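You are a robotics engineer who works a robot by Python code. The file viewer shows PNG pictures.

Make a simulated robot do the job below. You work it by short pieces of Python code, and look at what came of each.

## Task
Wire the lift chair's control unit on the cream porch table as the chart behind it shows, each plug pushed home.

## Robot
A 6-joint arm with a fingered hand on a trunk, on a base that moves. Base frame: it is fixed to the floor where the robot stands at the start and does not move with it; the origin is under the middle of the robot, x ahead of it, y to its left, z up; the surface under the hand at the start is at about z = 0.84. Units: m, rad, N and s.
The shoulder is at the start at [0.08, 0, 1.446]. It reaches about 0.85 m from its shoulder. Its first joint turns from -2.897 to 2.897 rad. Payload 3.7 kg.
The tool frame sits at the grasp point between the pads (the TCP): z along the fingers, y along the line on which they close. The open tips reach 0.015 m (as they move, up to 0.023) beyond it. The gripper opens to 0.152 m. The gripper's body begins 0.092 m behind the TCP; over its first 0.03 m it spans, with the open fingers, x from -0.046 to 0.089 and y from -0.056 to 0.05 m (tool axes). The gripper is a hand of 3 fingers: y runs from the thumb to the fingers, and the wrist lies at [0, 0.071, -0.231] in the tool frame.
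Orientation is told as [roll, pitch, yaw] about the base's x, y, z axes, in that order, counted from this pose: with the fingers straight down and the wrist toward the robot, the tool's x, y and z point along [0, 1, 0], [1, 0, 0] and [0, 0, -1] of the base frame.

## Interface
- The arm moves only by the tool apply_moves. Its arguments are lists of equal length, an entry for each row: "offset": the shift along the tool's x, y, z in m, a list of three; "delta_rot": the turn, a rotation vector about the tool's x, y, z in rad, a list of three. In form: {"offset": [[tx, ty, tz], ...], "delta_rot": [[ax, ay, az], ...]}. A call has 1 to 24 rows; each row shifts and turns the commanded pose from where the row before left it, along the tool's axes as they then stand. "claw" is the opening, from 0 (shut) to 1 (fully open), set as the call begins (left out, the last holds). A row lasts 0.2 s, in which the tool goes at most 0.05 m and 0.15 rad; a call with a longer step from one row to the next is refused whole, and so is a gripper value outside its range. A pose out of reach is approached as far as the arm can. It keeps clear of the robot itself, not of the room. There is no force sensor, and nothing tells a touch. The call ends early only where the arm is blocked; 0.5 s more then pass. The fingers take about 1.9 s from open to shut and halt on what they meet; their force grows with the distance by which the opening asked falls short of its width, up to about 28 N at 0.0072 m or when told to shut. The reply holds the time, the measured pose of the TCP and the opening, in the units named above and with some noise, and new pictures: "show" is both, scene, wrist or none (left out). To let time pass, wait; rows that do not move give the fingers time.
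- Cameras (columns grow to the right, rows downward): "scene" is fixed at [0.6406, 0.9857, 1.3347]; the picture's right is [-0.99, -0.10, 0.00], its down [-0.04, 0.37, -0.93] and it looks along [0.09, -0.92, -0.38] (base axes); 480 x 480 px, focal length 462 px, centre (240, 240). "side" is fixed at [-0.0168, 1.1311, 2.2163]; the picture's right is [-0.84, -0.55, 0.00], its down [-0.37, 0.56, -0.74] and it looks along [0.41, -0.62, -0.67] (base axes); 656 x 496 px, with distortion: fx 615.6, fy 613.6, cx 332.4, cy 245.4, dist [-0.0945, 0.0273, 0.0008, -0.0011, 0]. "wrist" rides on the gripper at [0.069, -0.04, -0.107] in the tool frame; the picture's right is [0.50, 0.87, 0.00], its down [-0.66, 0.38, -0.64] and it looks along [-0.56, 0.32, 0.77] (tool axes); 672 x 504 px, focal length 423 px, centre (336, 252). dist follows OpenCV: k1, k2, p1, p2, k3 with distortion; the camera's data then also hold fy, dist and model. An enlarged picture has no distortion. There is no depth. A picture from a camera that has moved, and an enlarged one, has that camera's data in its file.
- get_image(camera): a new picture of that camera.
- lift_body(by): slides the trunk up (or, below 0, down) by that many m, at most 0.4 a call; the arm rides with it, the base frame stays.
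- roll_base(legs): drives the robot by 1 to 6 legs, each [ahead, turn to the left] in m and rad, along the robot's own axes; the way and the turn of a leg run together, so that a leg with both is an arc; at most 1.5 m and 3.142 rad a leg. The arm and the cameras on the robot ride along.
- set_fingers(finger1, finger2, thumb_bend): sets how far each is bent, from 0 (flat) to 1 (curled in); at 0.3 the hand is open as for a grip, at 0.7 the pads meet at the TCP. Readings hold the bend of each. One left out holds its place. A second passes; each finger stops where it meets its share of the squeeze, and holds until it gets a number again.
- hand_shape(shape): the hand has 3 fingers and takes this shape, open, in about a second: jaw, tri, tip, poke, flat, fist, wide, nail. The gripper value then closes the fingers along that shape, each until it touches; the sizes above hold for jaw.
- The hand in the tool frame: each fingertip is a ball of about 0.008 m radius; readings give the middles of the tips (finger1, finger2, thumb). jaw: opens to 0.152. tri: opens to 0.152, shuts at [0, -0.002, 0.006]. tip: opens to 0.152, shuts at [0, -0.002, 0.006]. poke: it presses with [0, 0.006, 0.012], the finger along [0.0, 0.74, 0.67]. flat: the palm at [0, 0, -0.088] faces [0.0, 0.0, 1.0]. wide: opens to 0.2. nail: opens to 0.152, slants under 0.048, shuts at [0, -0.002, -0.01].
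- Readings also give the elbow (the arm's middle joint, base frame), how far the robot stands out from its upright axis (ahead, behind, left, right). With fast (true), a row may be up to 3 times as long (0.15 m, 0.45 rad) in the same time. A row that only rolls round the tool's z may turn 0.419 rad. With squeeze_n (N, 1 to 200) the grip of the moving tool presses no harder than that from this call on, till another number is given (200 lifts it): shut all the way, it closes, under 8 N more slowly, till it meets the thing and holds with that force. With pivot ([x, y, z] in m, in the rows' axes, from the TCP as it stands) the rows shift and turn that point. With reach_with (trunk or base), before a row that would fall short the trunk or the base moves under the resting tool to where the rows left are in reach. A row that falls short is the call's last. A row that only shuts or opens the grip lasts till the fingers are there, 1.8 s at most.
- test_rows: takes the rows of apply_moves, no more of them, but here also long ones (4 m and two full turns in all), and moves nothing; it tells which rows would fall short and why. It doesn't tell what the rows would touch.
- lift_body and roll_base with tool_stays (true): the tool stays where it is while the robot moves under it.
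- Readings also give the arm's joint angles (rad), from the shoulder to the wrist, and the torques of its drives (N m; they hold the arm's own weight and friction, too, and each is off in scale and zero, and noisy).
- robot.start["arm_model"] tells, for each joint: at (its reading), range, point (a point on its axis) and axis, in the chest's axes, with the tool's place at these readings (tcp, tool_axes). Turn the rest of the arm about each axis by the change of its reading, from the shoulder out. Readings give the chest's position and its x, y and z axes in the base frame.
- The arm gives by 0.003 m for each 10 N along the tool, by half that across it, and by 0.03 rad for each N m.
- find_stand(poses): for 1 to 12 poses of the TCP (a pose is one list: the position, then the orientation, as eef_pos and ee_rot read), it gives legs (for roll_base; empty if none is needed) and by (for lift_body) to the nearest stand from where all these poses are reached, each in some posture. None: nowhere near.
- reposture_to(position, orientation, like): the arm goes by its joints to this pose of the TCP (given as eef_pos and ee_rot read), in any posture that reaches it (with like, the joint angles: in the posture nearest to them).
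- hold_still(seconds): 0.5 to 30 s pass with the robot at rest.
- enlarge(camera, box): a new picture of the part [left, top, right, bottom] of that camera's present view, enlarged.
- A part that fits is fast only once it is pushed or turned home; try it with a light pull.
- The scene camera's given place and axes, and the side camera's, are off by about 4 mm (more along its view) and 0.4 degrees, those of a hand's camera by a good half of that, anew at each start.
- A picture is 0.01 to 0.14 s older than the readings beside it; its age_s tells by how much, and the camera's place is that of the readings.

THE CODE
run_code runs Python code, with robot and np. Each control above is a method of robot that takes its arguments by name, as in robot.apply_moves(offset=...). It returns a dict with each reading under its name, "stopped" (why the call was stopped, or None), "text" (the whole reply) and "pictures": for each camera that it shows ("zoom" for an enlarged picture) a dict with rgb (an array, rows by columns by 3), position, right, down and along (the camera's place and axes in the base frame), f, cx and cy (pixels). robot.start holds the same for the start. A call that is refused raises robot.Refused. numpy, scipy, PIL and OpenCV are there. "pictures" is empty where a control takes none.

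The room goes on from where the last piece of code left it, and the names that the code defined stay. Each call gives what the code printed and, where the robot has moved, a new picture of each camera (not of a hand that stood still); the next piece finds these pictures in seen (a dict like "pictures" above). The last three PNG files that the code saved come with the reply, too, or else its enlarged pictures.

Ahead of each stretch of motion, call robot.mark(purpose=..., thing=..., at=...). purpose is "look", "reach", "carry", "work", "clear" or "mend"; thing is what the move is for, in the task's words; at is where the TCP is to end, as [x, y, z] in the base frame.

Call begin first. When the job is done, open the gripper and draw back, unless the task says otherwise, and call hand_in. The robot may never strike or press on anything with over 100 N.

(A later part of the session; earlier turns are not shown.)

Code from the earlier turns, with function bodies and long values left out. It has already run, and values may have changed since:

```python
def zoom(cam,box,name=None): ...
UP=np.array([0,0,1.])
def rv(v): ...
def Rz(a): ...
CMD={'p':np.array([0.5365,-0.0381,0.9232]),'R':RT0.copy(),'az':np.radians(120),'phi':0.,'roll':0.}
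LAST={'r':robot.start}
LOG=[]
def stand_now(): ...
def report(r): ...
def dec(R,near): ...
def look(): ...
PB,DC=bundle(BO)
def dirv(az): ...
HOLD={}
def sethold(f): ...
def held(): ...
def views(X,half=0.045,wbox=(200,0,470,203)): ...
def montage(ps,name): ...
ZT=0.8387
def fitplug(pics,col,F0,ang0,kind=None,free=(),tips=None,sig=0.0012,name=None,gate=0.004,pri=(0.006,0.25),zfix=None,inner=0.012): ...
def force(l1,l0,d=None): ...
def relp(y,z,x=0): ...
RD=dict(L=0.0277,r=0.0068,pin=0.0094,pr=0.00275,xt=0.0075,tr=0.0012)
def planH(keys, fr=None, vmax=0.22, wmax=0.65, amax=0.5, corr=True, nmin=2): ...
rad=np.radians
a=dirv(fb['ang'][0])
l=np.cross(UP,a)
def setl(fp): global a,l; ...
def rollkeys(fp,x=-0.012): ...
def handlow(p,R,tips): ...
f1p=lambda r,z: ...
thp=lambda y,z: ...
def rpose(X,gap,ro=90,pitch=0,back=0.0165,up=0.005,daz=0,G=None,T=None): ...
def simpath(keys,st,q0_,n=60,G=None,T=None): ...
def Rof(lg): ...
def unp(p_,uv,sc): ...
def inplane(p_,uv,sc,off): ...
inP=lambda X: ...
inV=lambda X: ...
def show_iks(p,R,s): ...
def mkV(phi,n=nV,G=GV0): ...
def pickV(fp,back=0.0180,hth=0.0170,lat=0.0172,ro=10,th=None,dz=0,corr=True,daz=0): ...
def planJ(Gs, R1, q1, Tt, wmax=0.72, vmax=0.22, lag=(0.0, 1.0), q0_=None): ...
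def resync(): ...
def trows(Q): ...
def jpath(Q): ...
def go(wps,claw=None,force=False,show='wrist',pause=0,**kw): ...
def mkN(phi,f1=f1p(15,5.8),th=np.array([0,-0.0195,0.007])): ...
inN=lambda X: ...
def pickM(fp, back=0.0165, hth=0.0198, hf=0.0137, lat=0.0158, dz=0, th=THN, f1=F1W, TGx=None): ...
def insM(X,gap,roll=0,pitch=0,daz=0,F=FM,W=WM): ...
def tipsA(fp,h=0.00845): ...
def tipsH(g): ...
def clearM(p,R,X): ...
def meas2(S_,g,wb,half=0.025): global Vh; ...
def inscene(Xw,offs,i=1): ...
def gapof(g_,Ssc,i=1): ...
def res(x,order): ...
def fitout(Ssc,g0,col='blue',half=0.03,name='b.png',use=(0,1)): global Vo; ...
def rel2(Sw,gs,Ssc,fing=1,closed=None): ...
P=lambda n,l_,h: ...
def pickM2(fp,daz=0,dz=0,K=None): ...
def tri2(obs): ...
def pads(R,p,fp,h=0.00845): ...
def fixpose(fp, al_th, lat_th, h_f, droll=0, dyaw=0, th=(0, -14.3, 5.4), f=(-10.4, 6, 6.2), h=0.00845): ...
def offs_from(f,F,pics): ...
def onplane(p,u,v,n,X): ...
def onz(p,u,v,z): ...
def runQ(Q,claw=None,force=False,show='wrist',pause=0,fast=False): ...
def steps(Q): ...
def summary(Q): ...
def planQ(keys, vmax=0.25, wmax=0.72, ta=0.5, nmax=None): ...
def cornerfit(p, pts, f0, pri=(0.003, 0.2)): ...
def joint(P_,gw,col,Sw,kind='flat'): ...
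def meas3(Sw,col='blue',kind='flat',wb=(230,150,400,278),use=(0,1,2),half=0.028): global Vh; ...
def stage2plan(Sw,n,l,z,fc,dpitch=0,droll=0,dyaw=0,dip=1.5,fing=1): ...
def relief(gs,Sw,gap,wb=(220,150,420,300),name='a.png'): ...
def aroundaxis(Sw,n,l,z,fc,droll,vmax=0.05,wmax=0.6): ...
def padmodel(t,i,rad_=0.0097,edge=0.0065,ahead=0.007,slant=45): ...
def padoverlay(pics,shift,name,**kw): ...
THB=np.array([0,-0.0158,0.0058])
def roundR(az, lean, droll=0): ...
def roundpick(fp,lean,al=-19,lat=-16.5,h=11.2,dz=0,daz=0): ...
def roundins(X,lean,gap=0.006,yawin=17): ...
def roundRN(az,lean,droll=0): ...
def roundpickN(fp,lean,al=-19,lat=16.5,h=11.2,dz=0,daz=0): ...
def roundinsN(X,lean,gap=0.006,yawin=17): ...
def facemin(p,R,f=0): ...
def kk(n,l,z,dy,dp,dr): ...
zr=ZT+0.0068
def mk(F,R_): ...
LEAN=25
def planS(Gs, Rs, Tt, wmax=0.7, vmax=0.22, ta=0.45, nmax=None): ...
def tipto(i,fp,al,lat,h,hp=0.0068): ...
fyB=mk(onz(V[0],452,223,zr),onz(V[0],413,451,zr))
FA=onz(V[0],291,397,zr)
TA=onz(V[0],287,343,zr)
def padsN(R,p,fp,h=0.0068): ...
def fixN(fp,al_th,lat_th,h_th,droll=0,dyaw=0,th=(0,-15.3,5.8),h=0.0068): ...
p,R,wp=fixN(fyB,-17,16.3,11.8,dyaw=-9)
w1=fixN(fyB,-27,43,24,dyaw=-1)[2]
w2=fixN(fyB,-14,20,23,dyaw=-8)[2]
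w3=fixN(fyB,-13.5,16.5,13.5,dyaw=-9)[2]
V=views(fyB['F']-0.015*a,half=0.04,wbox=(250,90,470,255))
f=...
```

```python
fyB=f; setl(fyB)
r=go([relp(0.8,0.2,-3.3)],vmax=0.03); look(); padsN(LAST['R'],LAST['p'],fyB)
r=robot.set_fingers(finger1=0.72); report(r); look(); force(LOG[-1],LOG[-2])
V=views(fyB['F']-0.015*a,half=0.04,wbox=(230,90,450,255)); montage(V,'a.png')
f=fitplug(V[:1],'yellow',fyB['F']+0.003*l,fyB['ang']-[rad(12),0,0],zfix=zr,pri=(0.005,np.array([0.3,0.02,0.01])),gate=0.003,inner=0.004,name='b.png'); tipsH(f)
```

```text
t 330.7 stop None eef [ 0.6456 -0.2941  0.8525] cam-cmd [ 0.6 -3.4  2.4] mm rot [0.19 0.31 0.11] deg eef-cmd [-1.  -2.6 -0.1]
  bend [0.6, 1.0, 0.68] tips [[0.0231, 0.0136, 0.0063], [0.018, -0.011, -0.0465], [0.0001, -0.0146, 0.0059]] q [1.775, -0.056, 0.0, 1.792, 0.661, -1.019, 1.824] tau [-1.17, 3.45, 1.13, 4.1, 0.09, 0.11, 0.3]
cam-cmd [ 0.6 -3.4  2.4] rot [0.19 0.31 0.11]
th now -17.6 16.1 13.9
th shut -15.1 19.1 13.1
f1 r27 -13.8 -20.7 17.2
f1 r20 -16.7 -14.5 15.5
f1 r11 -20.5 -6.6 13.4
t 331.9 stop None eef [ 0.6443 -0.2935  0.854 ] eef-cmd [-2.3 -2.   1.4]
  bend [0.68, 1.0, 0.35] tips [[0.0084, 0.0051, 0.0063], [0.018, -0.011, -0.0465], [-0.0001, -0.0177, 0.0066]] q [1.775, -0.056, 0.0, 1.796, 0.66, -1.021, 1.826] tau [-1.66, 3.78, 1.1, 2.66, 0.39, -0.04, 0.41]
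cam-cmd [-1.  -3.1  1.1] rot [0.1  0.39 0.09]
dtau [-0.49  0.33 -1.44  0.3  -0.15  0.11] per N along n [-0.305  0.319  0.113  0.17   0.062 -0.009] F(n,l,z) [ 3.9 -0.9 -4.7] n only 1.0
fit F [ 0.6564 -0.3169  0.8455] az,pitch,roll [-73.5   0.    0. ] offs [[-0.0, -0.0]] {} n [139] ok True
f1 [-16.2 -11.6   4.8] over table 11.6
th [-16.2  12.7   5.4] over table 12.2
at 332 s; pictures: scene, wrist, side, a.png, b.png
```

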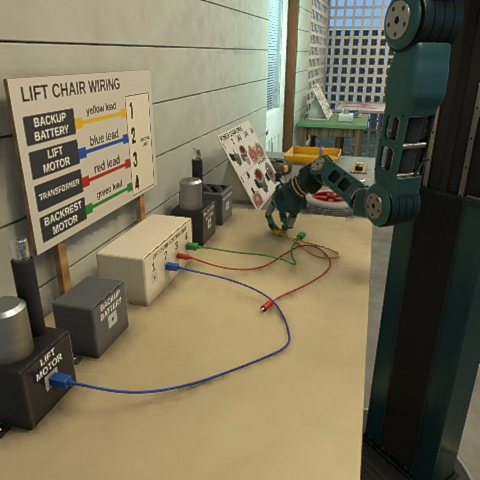

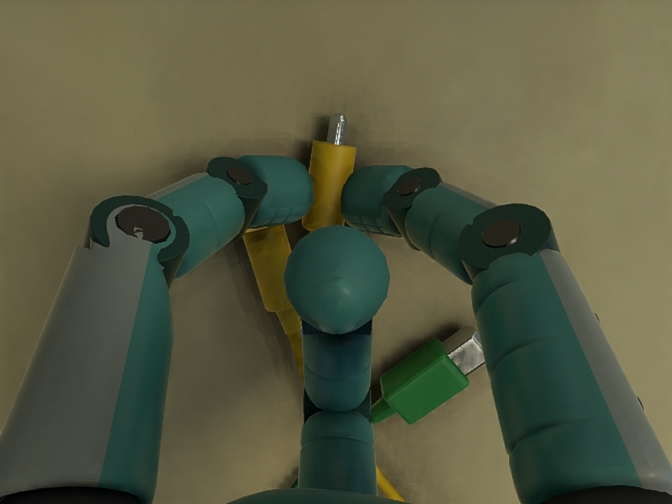

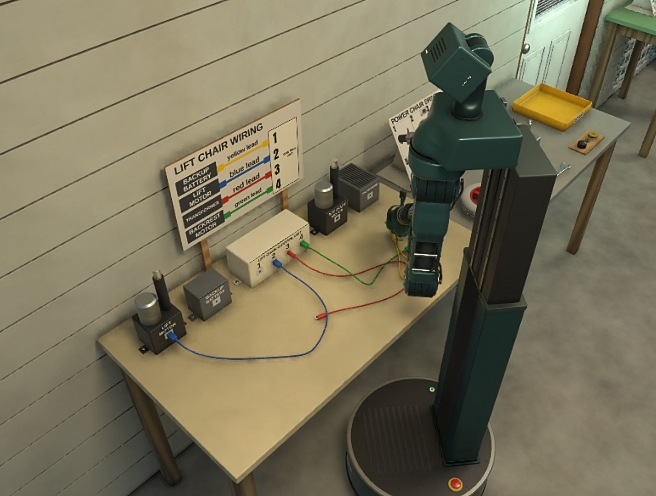

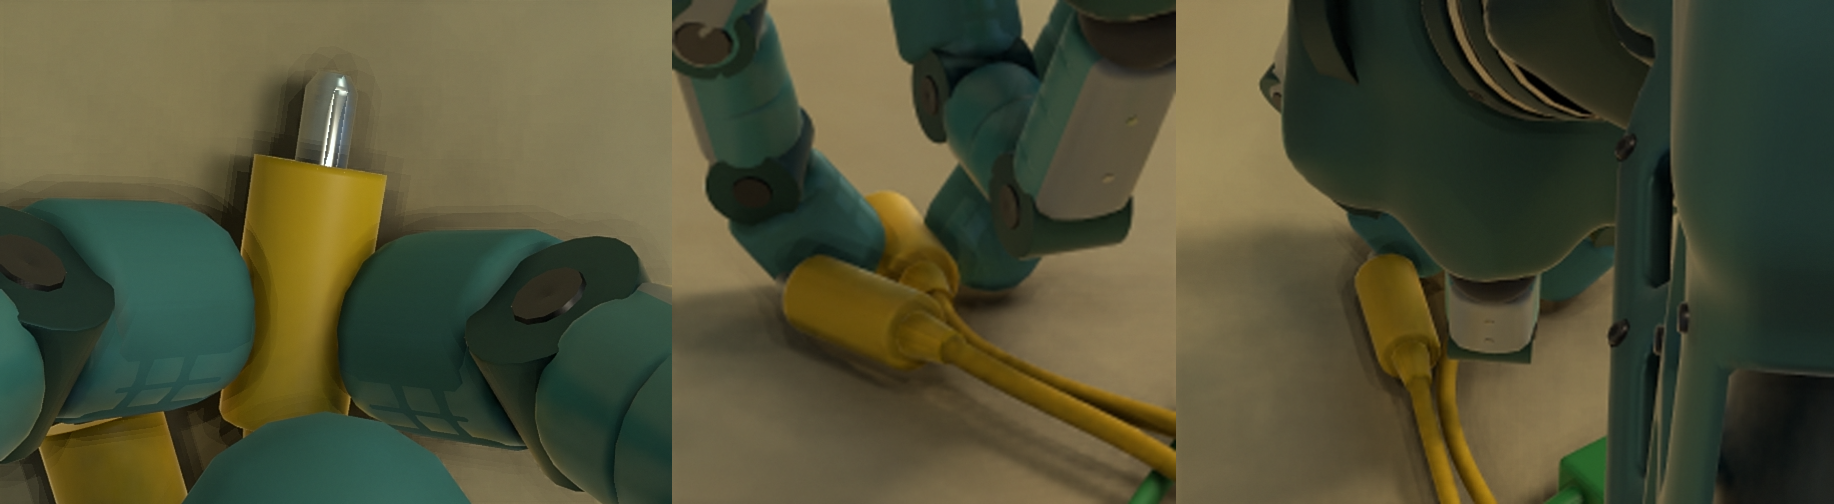

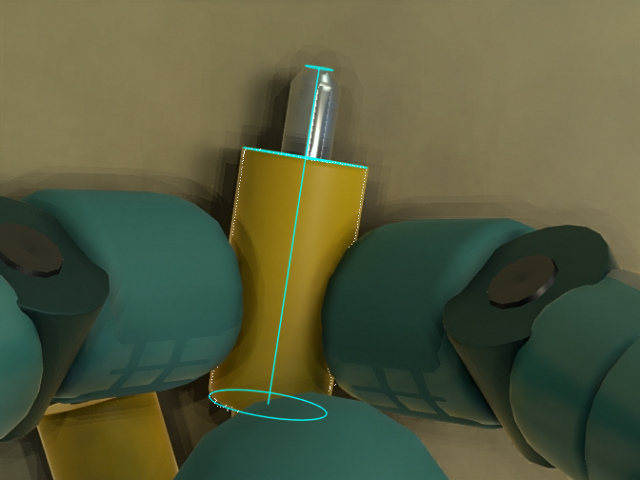

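```python
sethold(f); HY0=dict(HOLD)
robot.mark(purpose='carry',thing='yellow lead plug to the backup battery socket',at=roundinsN(PB['bb'],LEAN)[0].round(4).tolist())
r=go([relp(-3,22,2)],vmax=0.06); look()
V=views(held()[0]-0.015*a,half=0.04,wbox=(230,90,450,255)); montage(V,'a.png')
g=fitplug(V[:1],'yellow',held()[0],held()[1],pri=(0.002,np.array([0.1,0.03,0.01])),gate=0.003,inner=0.004,name='b.png'); tipsH(g)
```

```text
t 333.0 stop None eef [ 0.6428 -0.2966  0.8738] cam-cmd [-1.4 -2.8  1. ] mm rot [0.36 0.32 0.25] deg eef-cmd [-2.1 -1.9 -0.8]
  bend [0.69, 1.0, 0.35] tips [[0.0084, 0.0051, 0.0063], [0.018, -0.011, -0.0465], [-0.0001, -0.0177, 0.0066]] q [1.785, -0.045, 0.0, 1.862, 0.641, -1.094, 1.871] tau [-0.9, 6.36, 0.83, 5.87, 0.22, 0.55, 0.06]
cam-cmd [-1.4 -2.8  1. ] rot [0.36 0.32 0.25]
fit F [ 0.6542 -0.3196  0.8661] az,pitch,roll [-73.7  -0.4   0.1] offs [[-0.0, 0.0]] {} n [130] ok True
f1 [-16.1 -11.5   5.9] over table 33.5
th [-16.2  12.8   6.5] over table 34.1
at 333 s; pictures: scene, wrist, side, a.png, b.png
```

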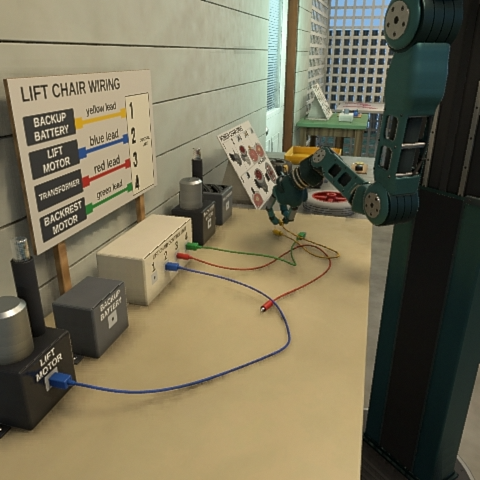

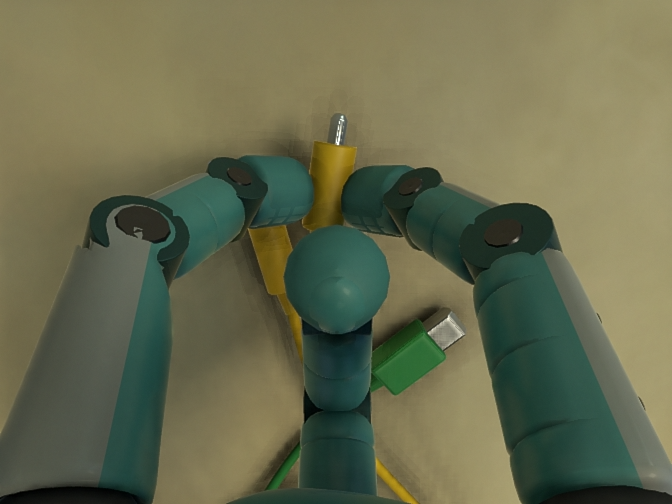

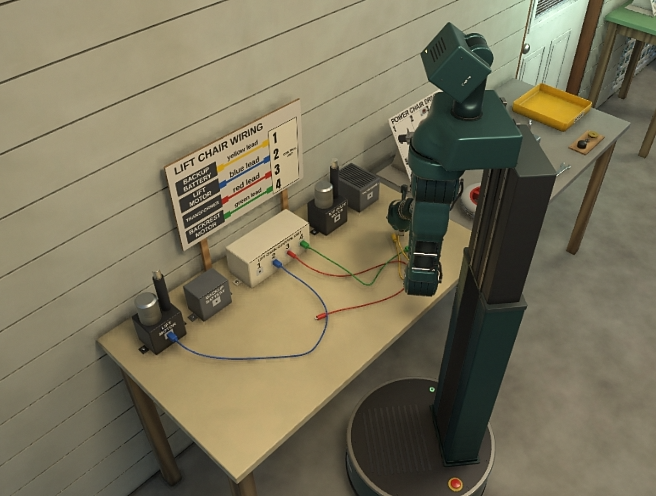

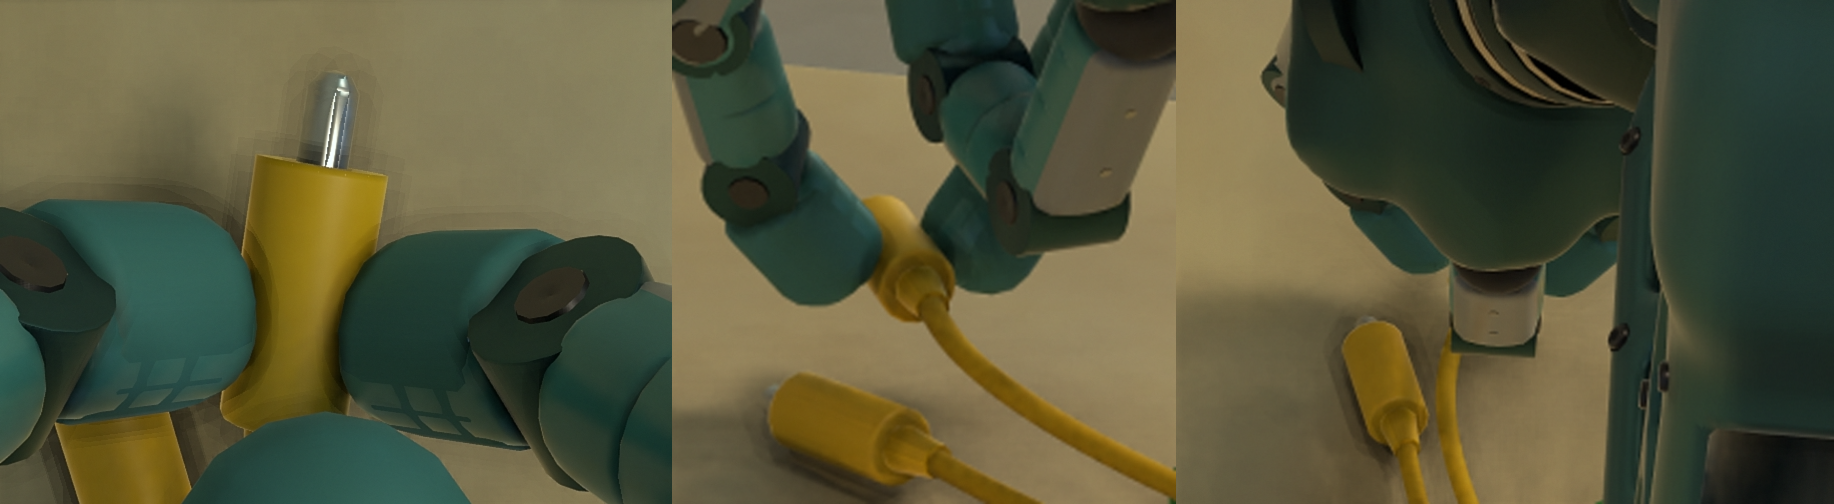

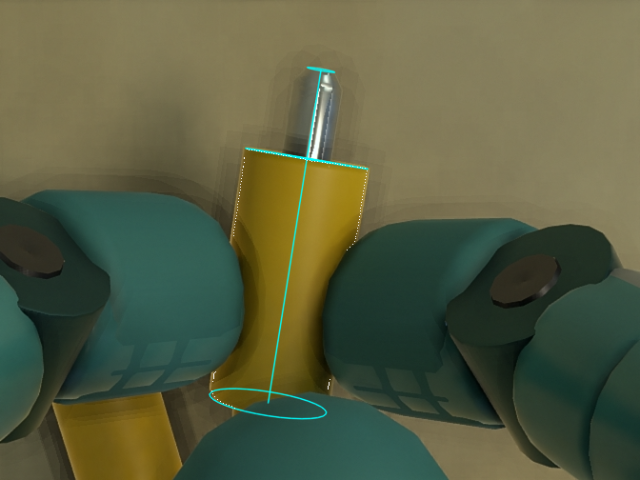

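```python
HOLD.update(HY0)
keysA=[(np.array([0.70,-0.29,0.99]),rad(-62),rad(12),0),(np.array([0.77,-0.10,1.13]),rad(-30),rad(30),0),(np.array([0.83,0.08,1.17]),rad(-8),rad(30),0)]
Q=planH(keysA,corr=False,wmax=0.55,vmax=0.16); summary(Q); print(jpath(Q)[::3].round(2))
```

```text
19 {'n': 19, 'margin': 0.0, 'err': 0.1016, 'jump': 0.11, 'q': array([ 0.76,  0.01,  2.57,  0.62, -1.49,  2.01])} max step (np.float64(0.031), np.float64(0.095))
low [ 79. 104. 133. 160. 186. 209. 229. 247. 260. 271. 282. 293. 303. 313.
 321. 329. 334. 336. 336.]
face [134. 129. 124. 120. 117. 115. 116. 118. 120. 122. 124. 124. 123. 122.
 121. 119. 117. 115. 114.]
j2 min -0.21 j6 min -1.5
would fall short: row 10, 11, 12, 13, 14
[[ 1.77 -0.05  1.89  0.63 -1.09  1.89]
 [ 1.7  -0.07  2.17  0.63 -1.22  1.89]
 [ 1.64 -0.12  2.41  0.73 -1.32  1.81]
 [ 1.53 -0.19  2.57  0.85 -1.36  1.73]
 [ 1.32 -0.19  2.57  0.85 -1.41  1.8 ]
 [ 1.   -0.08  2.57  0.73 -1.49  1.95]
 [ 0.76  0.01  2.57  0.62 -1.49  2.01]]
at 333 s; pictures: scene, wrist, side
```

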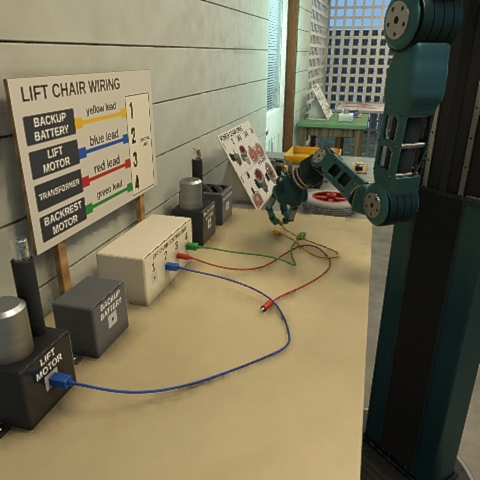

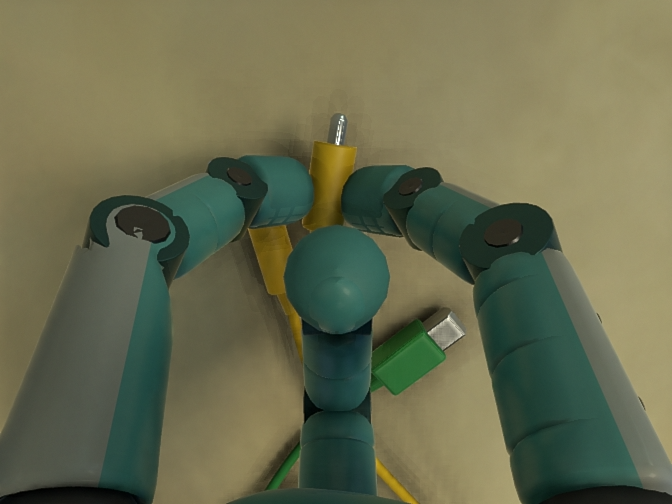

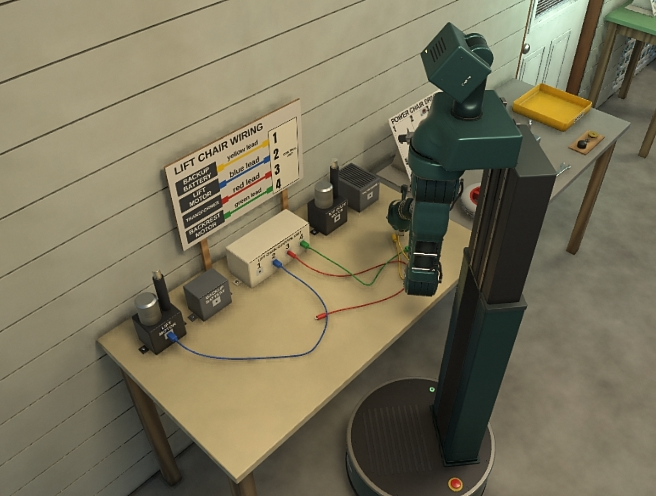

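```python
keysA=[(np.array([0.70,-0.30,0.97]),rad(-62),rad(6),0),(np.array([0.79,-0.10,1.05]),rad(-28),rad(12),0),(np.array([0.85,0.11,1.08]),rad(-5),rad(14),0)]
Q=planH(keysA,corr=False,wmax=0.55,vmax=0.15); summary(Q); print(jpath(Q)[::3].round(2))
```

```text
20 {'n': 20, 'margin': 0.044, 'err': 0.0, 'jump': 0.09, 'q': array([ 0.68,  0.07,  2.47,  0.6 , -1.54,  2.08])} max step (np.float64(0.0289), np.float64(0.09))
low [ 79. 104. 130. 156. 178. 193. 205. 214. 223. 230. 237. 243. 249. 255.
 259. 264. 267. 270. 272. 272.]
face [134. 129. 123. 116. 109. 104. 101.  99.  98.  96.  95.  94.  93.  92.
  90.  87.  85.  83.  82.  82.]
j2 min -0.04 j6 min -1.58
every row is in reach
fingertips at the 
[[ 1.77 -0.04  1.89  0.63 -1.1   1.89]
 [ 1.72 -0.01  2.12  0.64 -1.31  1.93]
 [ 1.62 -0.01  2.3   0.74 -1.48  1.9 ]
 [ 1.46 -0.04  2.43  0.79 -1.56  1.91]
 [ 1.24 -0.04  2.5   0.78 -1.58  1.95]
 [ 0.97  0.    2.52  0.72 -1.58  2.02]
 [ 0.7   0.06  2.48  0.62 -1.54  2.08]]
at 333 s; pictures: scene, wrist, side
```

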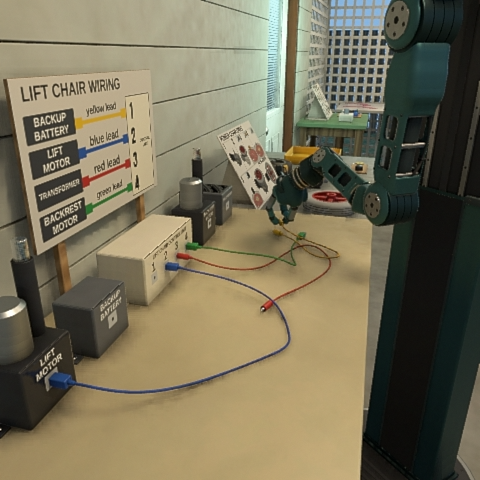

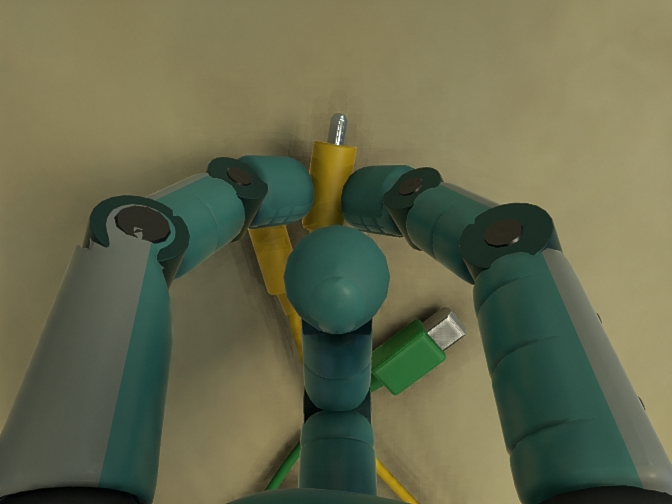

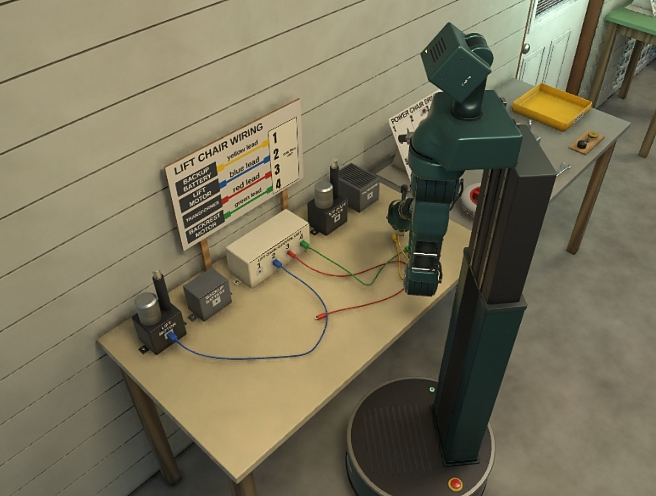

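```python
import inspect
a=robot.get_image(camera='scene'); b=robot.get_image(camera='side'); c=robot.get_image(camera='wrist')
from PIL import Image
Image.fromarray(a['pictures']['scene']['rgb']).resize((960,960),Image.LANCZOS).save('a.png')
Image.fromarray(b['pictures']['side']['rgb']).save('b.png')
Image.fromarray(c['pictures']['wrist']['rgb']).save('c.png')
```

```text
at 333 s; pictures: a.png, b.png, c.png
```

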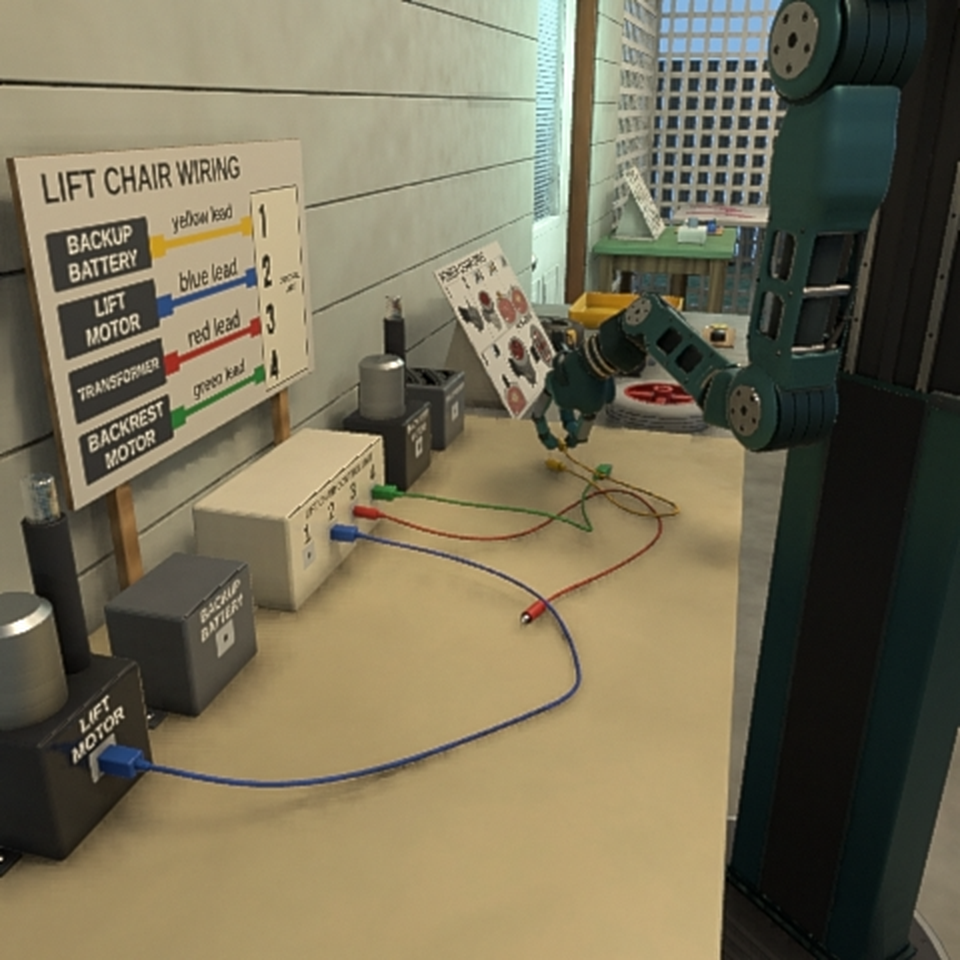

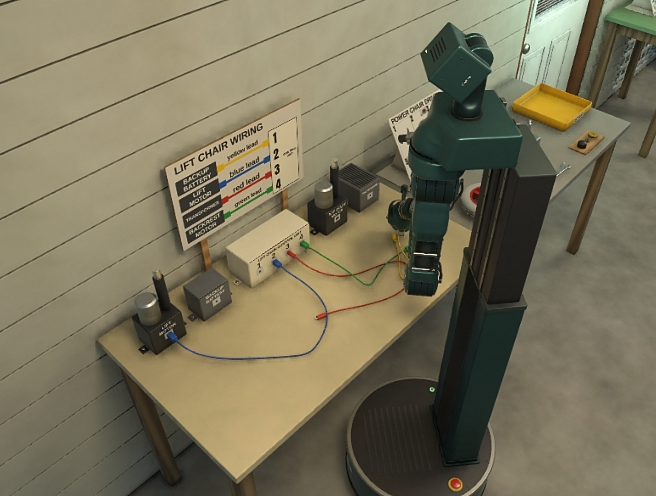

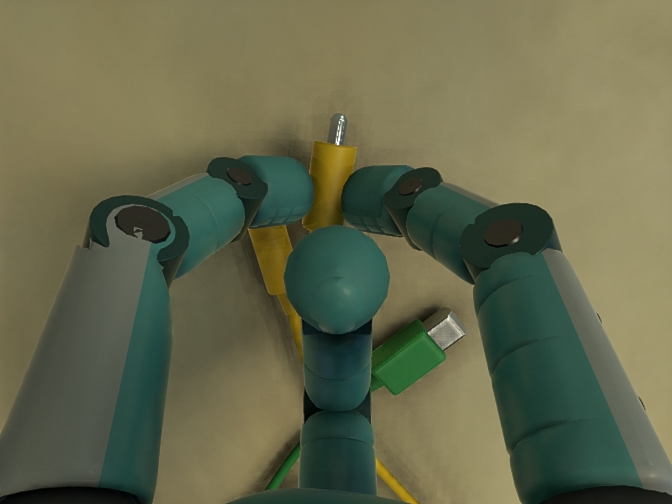

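```python
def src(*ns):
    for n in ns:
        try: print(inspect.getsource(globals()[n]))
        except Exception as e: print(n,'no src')
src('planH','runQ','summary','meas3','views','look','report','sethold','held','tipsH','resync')
```

```text
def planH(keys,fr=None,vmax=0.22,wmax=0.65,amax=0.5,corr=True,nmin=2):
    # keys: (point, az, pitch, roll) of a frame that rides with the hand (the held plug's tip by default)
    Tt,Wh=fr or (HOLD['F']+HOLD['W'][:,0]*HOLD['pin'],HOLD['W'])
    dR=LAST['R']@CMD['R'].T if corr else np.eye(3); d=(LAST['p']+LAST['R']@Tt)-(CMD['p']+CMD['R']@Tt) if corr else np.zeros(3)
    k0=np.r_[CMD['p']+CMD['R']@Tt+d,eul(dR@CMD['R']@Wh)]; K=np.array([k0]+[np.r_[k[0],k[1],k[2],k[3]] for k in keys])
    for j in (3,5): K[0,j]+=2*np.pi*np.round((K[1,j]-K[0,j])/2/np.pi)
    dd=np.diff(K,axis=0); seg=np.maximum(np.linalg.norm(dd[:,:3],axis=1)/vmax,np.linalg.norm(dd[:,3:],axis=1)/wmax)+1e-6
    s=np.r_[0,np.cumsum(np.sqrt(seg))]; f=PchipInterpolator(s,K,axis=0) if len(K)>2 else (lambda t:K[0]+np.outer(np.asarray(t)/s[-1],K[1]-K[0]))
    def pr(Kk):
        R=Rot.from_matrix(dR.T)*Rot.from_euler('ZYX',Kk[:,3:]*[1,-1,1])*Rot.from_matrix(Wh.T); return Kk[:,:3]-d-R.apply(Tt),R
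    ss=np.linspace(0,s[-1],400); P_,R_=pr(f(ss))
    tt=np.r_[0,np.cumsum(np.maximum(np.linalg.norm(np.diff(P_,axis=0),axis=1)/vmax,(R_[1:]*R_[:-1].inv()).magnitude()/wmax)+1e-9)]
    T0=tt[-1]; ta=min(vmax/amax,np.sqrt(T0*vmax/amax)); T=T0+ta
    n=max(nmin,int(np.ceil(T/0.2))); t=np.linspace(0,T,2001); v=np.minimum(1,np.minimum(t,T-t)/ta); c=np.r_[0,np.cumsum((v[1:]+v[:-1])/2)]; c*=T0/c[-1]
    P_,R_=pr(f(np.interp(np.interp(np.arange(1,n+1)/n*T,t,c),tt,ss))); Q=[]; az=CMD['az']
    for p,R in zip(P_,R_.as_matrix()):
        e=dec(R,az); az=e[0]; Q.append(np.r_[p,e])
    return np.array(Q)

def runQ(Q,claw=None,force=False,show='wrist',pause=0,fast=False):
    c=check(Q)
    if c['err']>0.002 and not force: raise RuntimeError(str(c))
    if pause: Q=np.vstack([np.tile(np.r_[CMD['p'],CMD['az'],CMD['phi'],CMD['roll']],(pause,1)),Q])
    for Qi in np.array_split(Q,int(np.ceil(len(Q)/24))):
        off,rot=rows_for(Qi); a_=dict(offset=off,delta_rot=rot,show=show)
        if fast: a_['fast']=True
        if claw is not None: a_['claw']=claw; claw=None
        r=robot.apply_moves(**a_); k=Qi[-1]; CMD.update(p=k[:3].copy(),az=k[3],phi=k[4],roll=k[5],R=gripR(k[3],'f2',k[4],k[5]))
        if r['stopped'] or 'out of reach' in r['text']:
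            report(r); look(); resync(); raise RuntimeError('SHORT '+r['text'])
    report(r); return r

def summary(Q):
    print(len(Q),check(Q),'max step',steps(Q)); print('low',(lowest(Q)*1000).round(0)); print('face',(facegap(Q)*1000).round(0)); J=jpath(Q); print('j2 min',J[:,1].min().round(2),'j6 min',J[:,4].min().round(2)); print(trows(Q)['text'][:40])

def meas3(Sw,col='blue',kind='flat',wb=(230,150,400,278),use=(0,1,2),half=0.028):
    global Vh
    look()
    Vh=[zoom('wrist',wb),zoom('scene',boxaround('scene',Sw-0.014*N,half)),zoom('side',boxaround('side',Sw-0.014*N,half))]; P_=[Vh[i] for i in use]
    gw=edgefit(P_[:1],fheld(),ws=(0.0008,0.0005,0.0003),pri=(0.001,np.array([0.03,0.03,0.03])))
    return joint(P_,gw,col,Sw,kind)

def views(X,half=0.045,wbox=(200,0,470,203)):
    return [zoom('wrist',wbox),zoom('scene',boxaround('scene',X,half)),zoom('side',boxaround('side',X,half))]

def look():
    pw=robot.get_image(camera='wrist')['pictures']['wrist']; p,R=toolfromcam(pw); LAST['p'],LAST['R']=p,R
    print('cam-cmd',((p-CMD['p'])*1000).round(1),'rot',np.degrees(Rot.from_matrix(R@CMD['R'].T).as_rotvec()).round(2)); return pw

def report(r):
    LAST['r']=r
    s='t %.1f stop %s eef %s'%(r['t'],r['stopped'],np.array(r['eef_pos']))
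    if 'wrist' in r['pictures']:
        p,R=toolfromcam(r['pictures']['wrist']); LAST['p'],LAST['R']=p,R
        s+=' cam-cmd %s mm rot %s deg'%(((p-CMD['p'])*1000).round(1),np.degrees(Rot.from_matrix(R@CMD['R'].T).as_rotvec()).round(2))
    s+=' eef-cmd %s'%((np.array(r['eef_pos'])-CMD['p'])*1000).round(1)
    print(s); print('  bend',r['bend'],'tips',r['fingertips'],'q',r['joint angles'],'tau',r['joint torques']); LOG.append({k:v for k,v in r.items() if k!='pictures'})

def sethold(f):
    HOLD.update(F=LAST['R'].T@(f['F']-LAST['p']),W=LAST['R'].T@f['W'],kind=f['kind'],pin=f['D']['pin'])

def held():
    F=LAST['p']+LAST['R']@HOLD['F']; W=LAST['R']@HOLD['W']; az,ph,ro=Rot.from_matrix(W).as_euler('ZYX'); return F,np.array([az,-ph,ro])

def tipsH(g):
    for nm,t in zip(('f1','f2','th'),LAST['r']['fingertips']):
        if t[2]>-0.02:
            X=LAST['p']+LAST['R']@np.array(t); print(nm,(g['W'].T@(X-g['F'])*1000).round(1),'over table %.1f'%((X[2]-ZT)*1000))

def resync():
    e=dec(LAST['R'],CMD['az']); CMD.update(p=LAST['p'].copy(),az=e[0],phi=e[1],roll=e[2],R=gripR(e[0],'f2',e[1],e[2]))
at 333 s; pictures: none, as the robot has not moved
```

```python
p1=zoom('scene',(240,200,360,300),'a.png')
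p2=zoom('side',(280,200,440,330),'b.png')
p3=zoom('wrist',(220,90,480,420),'c.png')
```

```text
at 333 s; pictures: a.png, b.png, c.png
```

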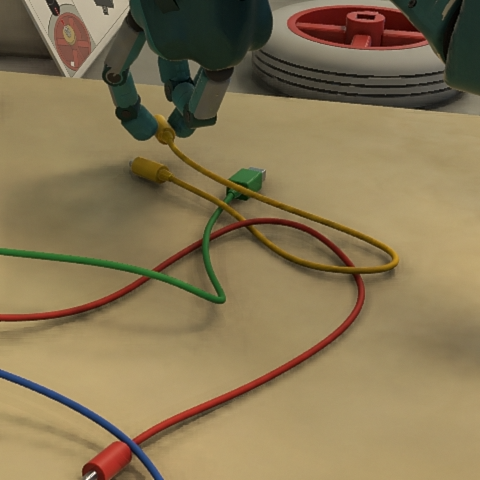

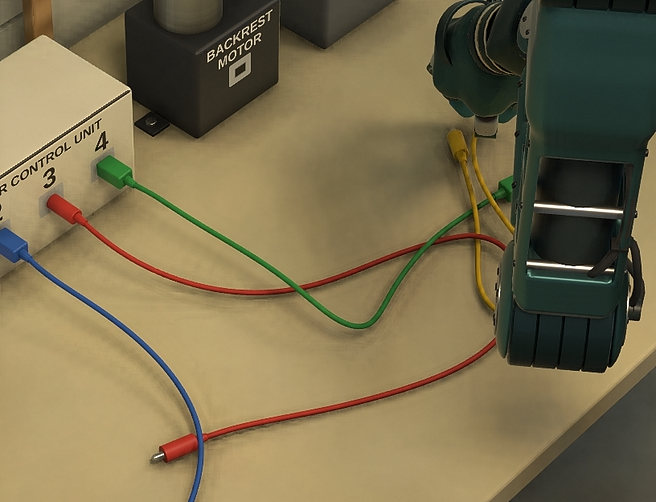

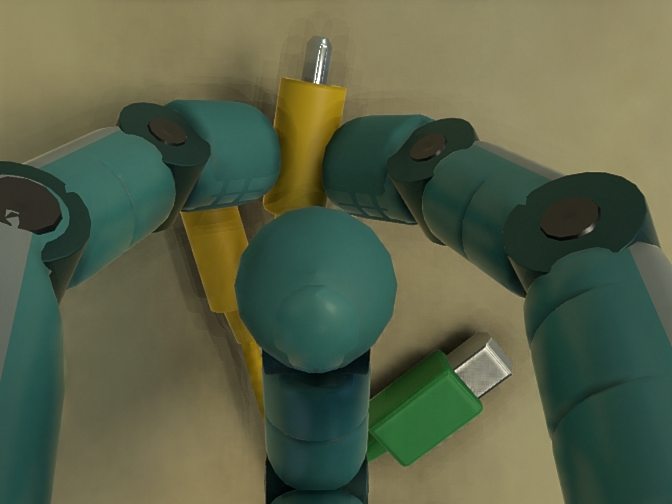

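```python
look()
keysA=[(np.array([0.70,-0.295,0.955]),rad(-62),rad(6),0),(np.array([0.79,-0.10,1.02]),rad(-28),rad(10),0),(np.array([0.85,0.11,1.03]),rad(-8),rad(8),0)]
Q=planH(keysA,corr=False,wmax=0.55,vmax=0.15); summary(Q)
print(jpath(Q)[::4].round(2))
```

```text
cam-cmd [-1.4 -2.8  1. ] rot [0.36 0.32 0.25]
19 {'n': 19, 'margin': 0.139, 'err': 0.0, 'jump': 0.1, 'q': array([ 0.64,  0.04,  2.36,  0.54, -1.46,  2.11])} max step (np.float64(0.0293), np.float64(0.096))
low [ 79. 104. 129. 152. 169. 181. 191. 199. 206. 211. 215. 218. 220. 222.
 224. 225. 226. 227. 227.]
face [134. 128. 121. 113. 107. 103. 100.  98.  96.  94.  91.  87.  84.  81.
  76.  73.  69.  66.  65.]
j2 min -0.08 j6 min -1.53
every row is in reach
fingertips at the 
[[ 1.77 -0.04  1.89  0.63 -1.1   1.89]
 [ 1.67 -0.03  2.19  0.69 -1.36  1.87]
 [ 1.47 -0.07  2.36  0.79 -1.5   1.85]
 [ 1.15 -0.07  2.43  0.75 -1.52  1.92]
 [ 0.76 -0.    2.39  0.6  -1.48  2.06]]
at 333 s; pictures: scene, wrist, side
```

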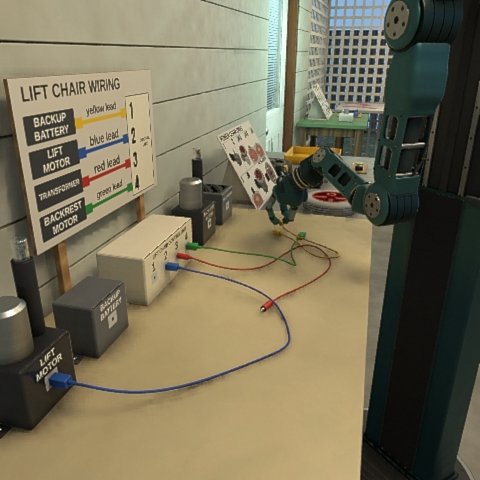

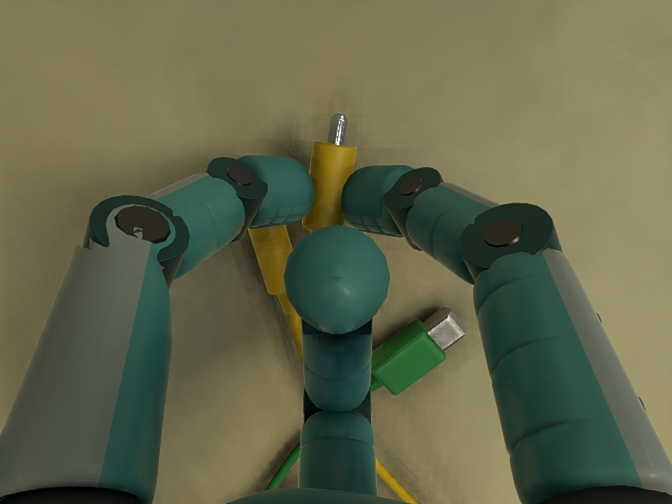

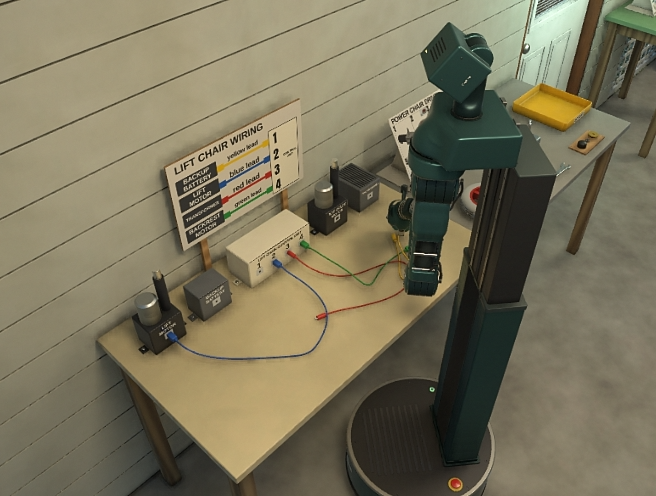

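```python
robot.mark(purpose='carry',thing='yellow lead plug to the backup battery',at=[float(x) for x in Q[-1][:3]])
r=runQ(Q)
p1=zoom('scene',(150,150,360,360),'a.png')
p2=zoom('side',(220,170,440,340),'b.png')
```

```text
t 337.4 stop None eef [0.8161 0.1065 1.0354] cam-cmd [ 1.4 -4.7  3.2] mm rot [-0.    0.22  0.05] deg eef-cmd [ 1.  -4.3  2. ]
  bend [0.72, 1.0, 0.68] tips [[0.003, 0.0017, 0.0035], [0.018, -0.011, -0.0465], [-0.0004, -0.0134, 0.0049]] q [0.653, 0.033, 0.0, 2.372, 0.553, -1.48, 2.115] tau [-0.07, 5.69, 1.11, 4.66, 0.28, 0.9, -0.1]
at 337 s; pictures: scene, wrist, side, a.png, b.png
```

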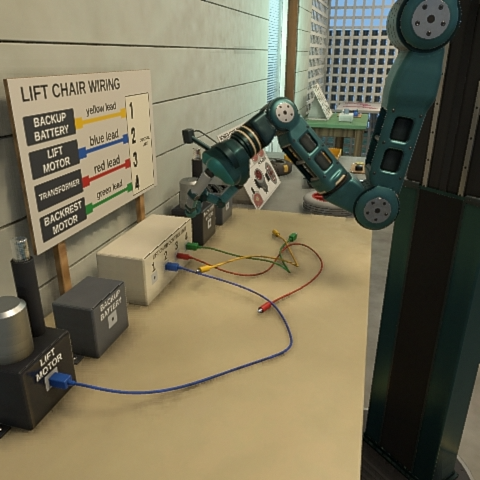

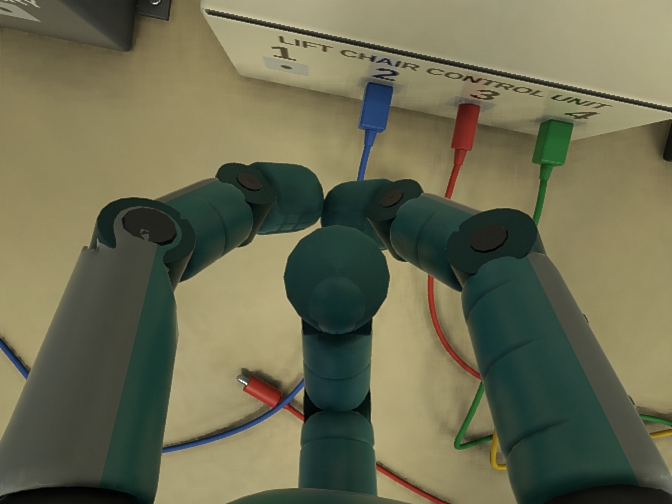

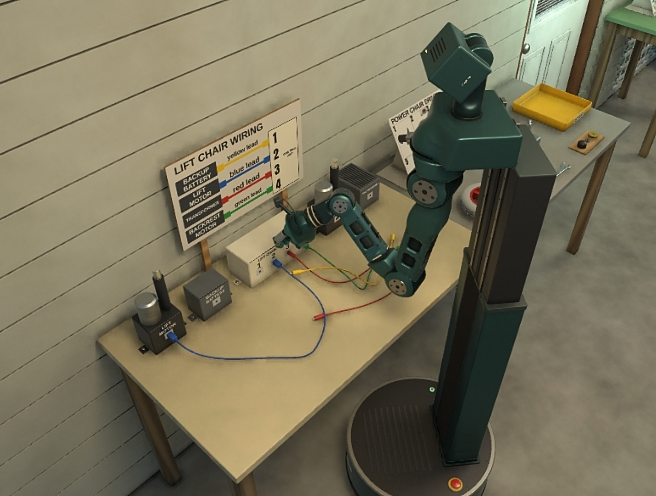

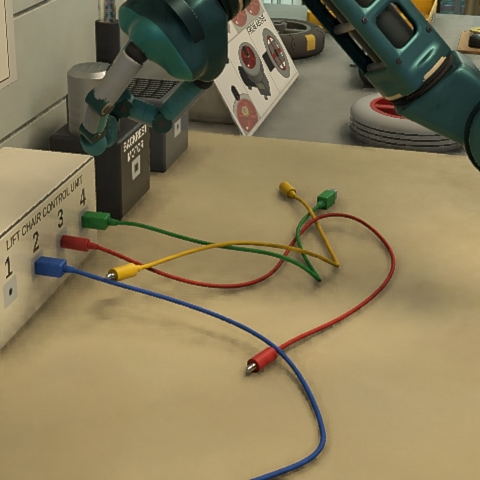

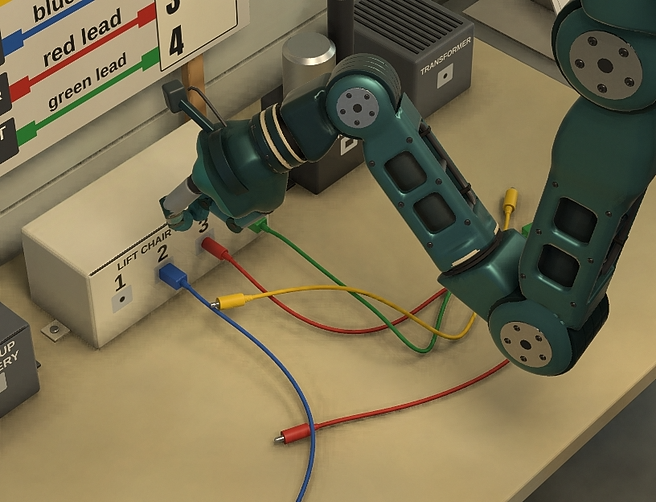

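```python
Xb=tri2([(p1,118,273),(p2,222,304)]); Xr=tri2([(p1,137,269),(p2,243,300)]); print(Xb,Xr,Xb[2]-ZT)
V=views(Xb,half=0.05,wbox=(250,150,450,300))
montage(V[1:],'a.png')
```

```text
[0.8166 0.0778 0.887 ] [0.8021 0.0594 0.8841] 0.048302589244472505
at 337 s; pictures: a.png
```

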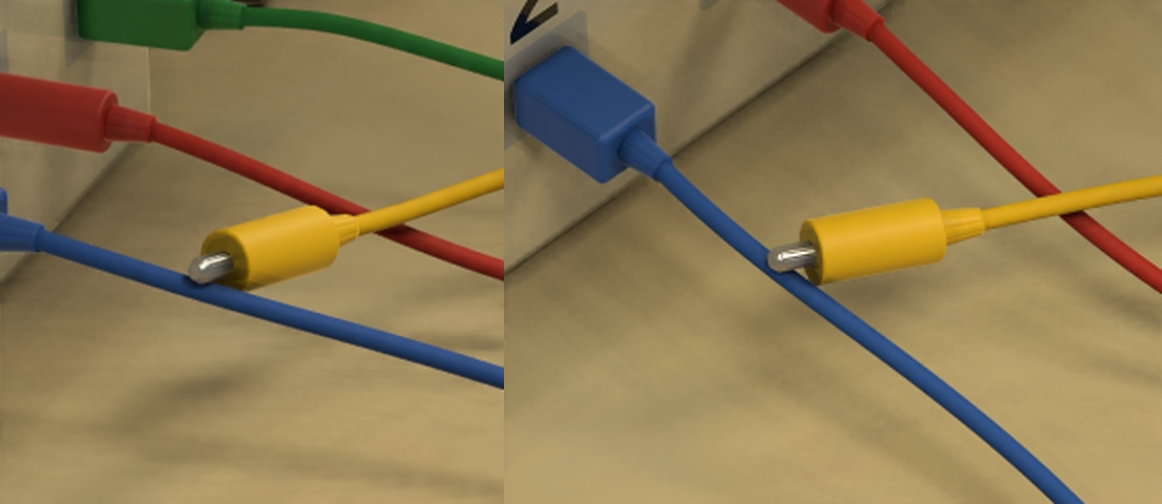

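```python
fy=fitplug(V[1:],'yellow',Xb+[0.002,0.003,0],[rad(55),0,0],name='b.png',pri=(0.008,np.array([0.4,0.3,0.01])),gate=0.005,inner=0.008)
print(fy['F'],fy['tip'],fy['F'][2]-ZT)
w0=V[1]['rgb'].shape; print(w0,V[2]['rgb'].shape)
print(LAST['r']['fingertips'],LAST['r']['bend'])
print({k:v for k,v in LAST['r'].items() if k not in('pictures','text')})
```

```text
fit F [0.819  0.0802 0.8862] az,pitch,roll [52.   4.8 -0. ] offs [[-0.0, -0.0], [0.8, 1.4]] {} n [234, 134] ok True
[0.819  0.0802 0.8862] [0.8248 0.0876 0.8869] 0.04746674869858358
(480, 480, 3) (502, 656, 3)
[[0.003, 0.0017, 0.0035], [0.018, -0.011, -0.0465], [-0.0004, -0.0134, 0.0049]] [0.72, 1.0, 0.68]
{'stopped': None, 't': 337.4, 'eef_pos': [0.8161, 0.1065, 1.0354], 'ee_rot': [0.53, 0.224, -2.008], 'opening': 0.0007, 'shape': 'fingers', 'bend': [0.72, 1.0, 0.68], 'fingertips': [[0.003, 0.0017, 0.0035], [0.018, -0.011, -0.0465], [-0.0004, -0.0134, 0.0049]], 'joint angles': [0.653, 0.033, 0.0, 2.372, 0.553, -1.48, 2.115], 'joint torques': [-0.07, 5.69, 1.11, 4.66, 0.28, 0.9, -0.1], 'elbow': [0.4607, 0.0533, 1.0483], "joints allow a turn about the tool's z of": [0.698, -0.698], 'trunk travel left (down, up)': [-0.744, 0.096], 'robot x, y, heading': [0.3482, 0.0, 0.675], 'stands out': [0.472, 0.268, 0.304, 0.304], 'chest position': [0.3503, -0.0019, 1.3831], 'chest axes': [[0.7818, 0.6235, 0.0002], [-0.6235, 0.7818, 0.0001], [-0.0001, -0.0002, 1.0]]}
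at 337 s; pictures: b.png
```

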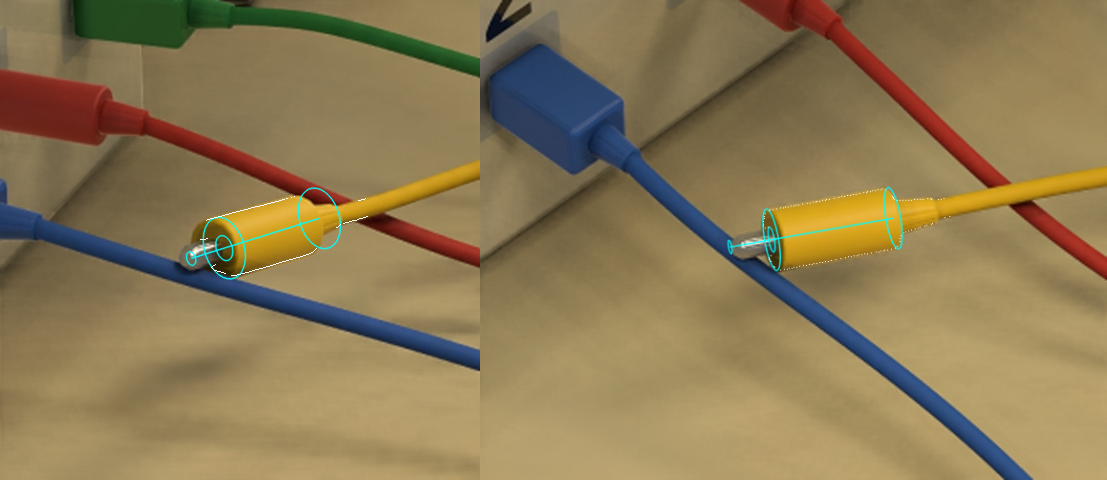

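```python
Tp=tri2([(V[1],186,257),(V[2],265,258)]); Re=tri2([(V[1],338,217),(V[2],477,219)]); d=Tp-Re; print(Tp,Re,np.linalg.norm(d),np.degrees(np.arctan2(d[1],d[0])),np.degrees(np.arcsin(d[2]/np.linalg.norm(d))))
u=d/np.linalg.norm(d); F0=Tp-0.0094*u
fy=fitplug(V[1:],'yellow',F0,[np.arctan2(d[1],d[0]),np.arcsin(u[2]),0],name='b.png',pri=(0.004,np.array([0.1,0.1,0.01])),gate=0.003,inner=0.006,sig=0.004)
st=stand_now()
for az in (60,50,40,30):
  for lean in (15,25,35):
    f_=dict(fy); f_['ang']=np.array([rad(az),0,0]); p,R=roundpickN(f_,lean,al=-16,lat=16.5,h=6.8)
    print(az,lean,show_iks(p,R,st),facemin(p,R,0))
print(THB,RD)
```

```text
[0.8264 0.0854 0.8863] [0.8003 0.0459 0.8787] 0.04798166332698519 56.521779277767834 9.123808642411914
fit F [0.8218 0.0773 0.8841] az,pitch,roll [56.8  8.7 -0. ] offs [[0.0, -0.0], [-0.0, -0.0]] {} n [145, 135] ok True
60 15 [] 36.3
60 25 [] 41.5
60 35 [] 46.4
50 15 [([0.94, 0.27, 1.58, 0.91, -2.0, 1.27], 0.01)] 41.9
50 25 [([1.02, 0.19, 1.61, 1.0, -1.95, 1.11], 0.06)] 48.3
50 35 [([1.1, 0.14, 1.58, 1.1, -1.91, 0.92], 0.09)] 54.4
40 15 [([0.93, 0.2, 1.68, 0.9, -1.88, 1.42], 0.13)] 48.1
40 25 [([1.01, 0.11, 1.72, 0.99, -1.81, 1.24], 0.2)] 55.6
40 35 [([1.08, 0.04, 1.71, 1.1, -1.76, 1.03], 0.25)] 62.7
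30 15 [([0.91, 0.13, 1.76, 0.88, -1.75, 1.55], 0.26)] 54.9
30 25 [([0.97, 0.03, 1.82, 0.96, -1.65, 1.37], 0.35)] 63.2
30 35 [([1.04, -0.05, 1.81, 1.07, -1.57, 1.14], 0.43)] 69.2
[ 0.     -0.0158  0.0058] {'L': 0.0277, 'r': 0.0068, 'pin': 0.0094, 'pr': 0.00275, 'xt': 0.0075, 'tr': 0.0012}
at 337 s; pictures: b.png
```

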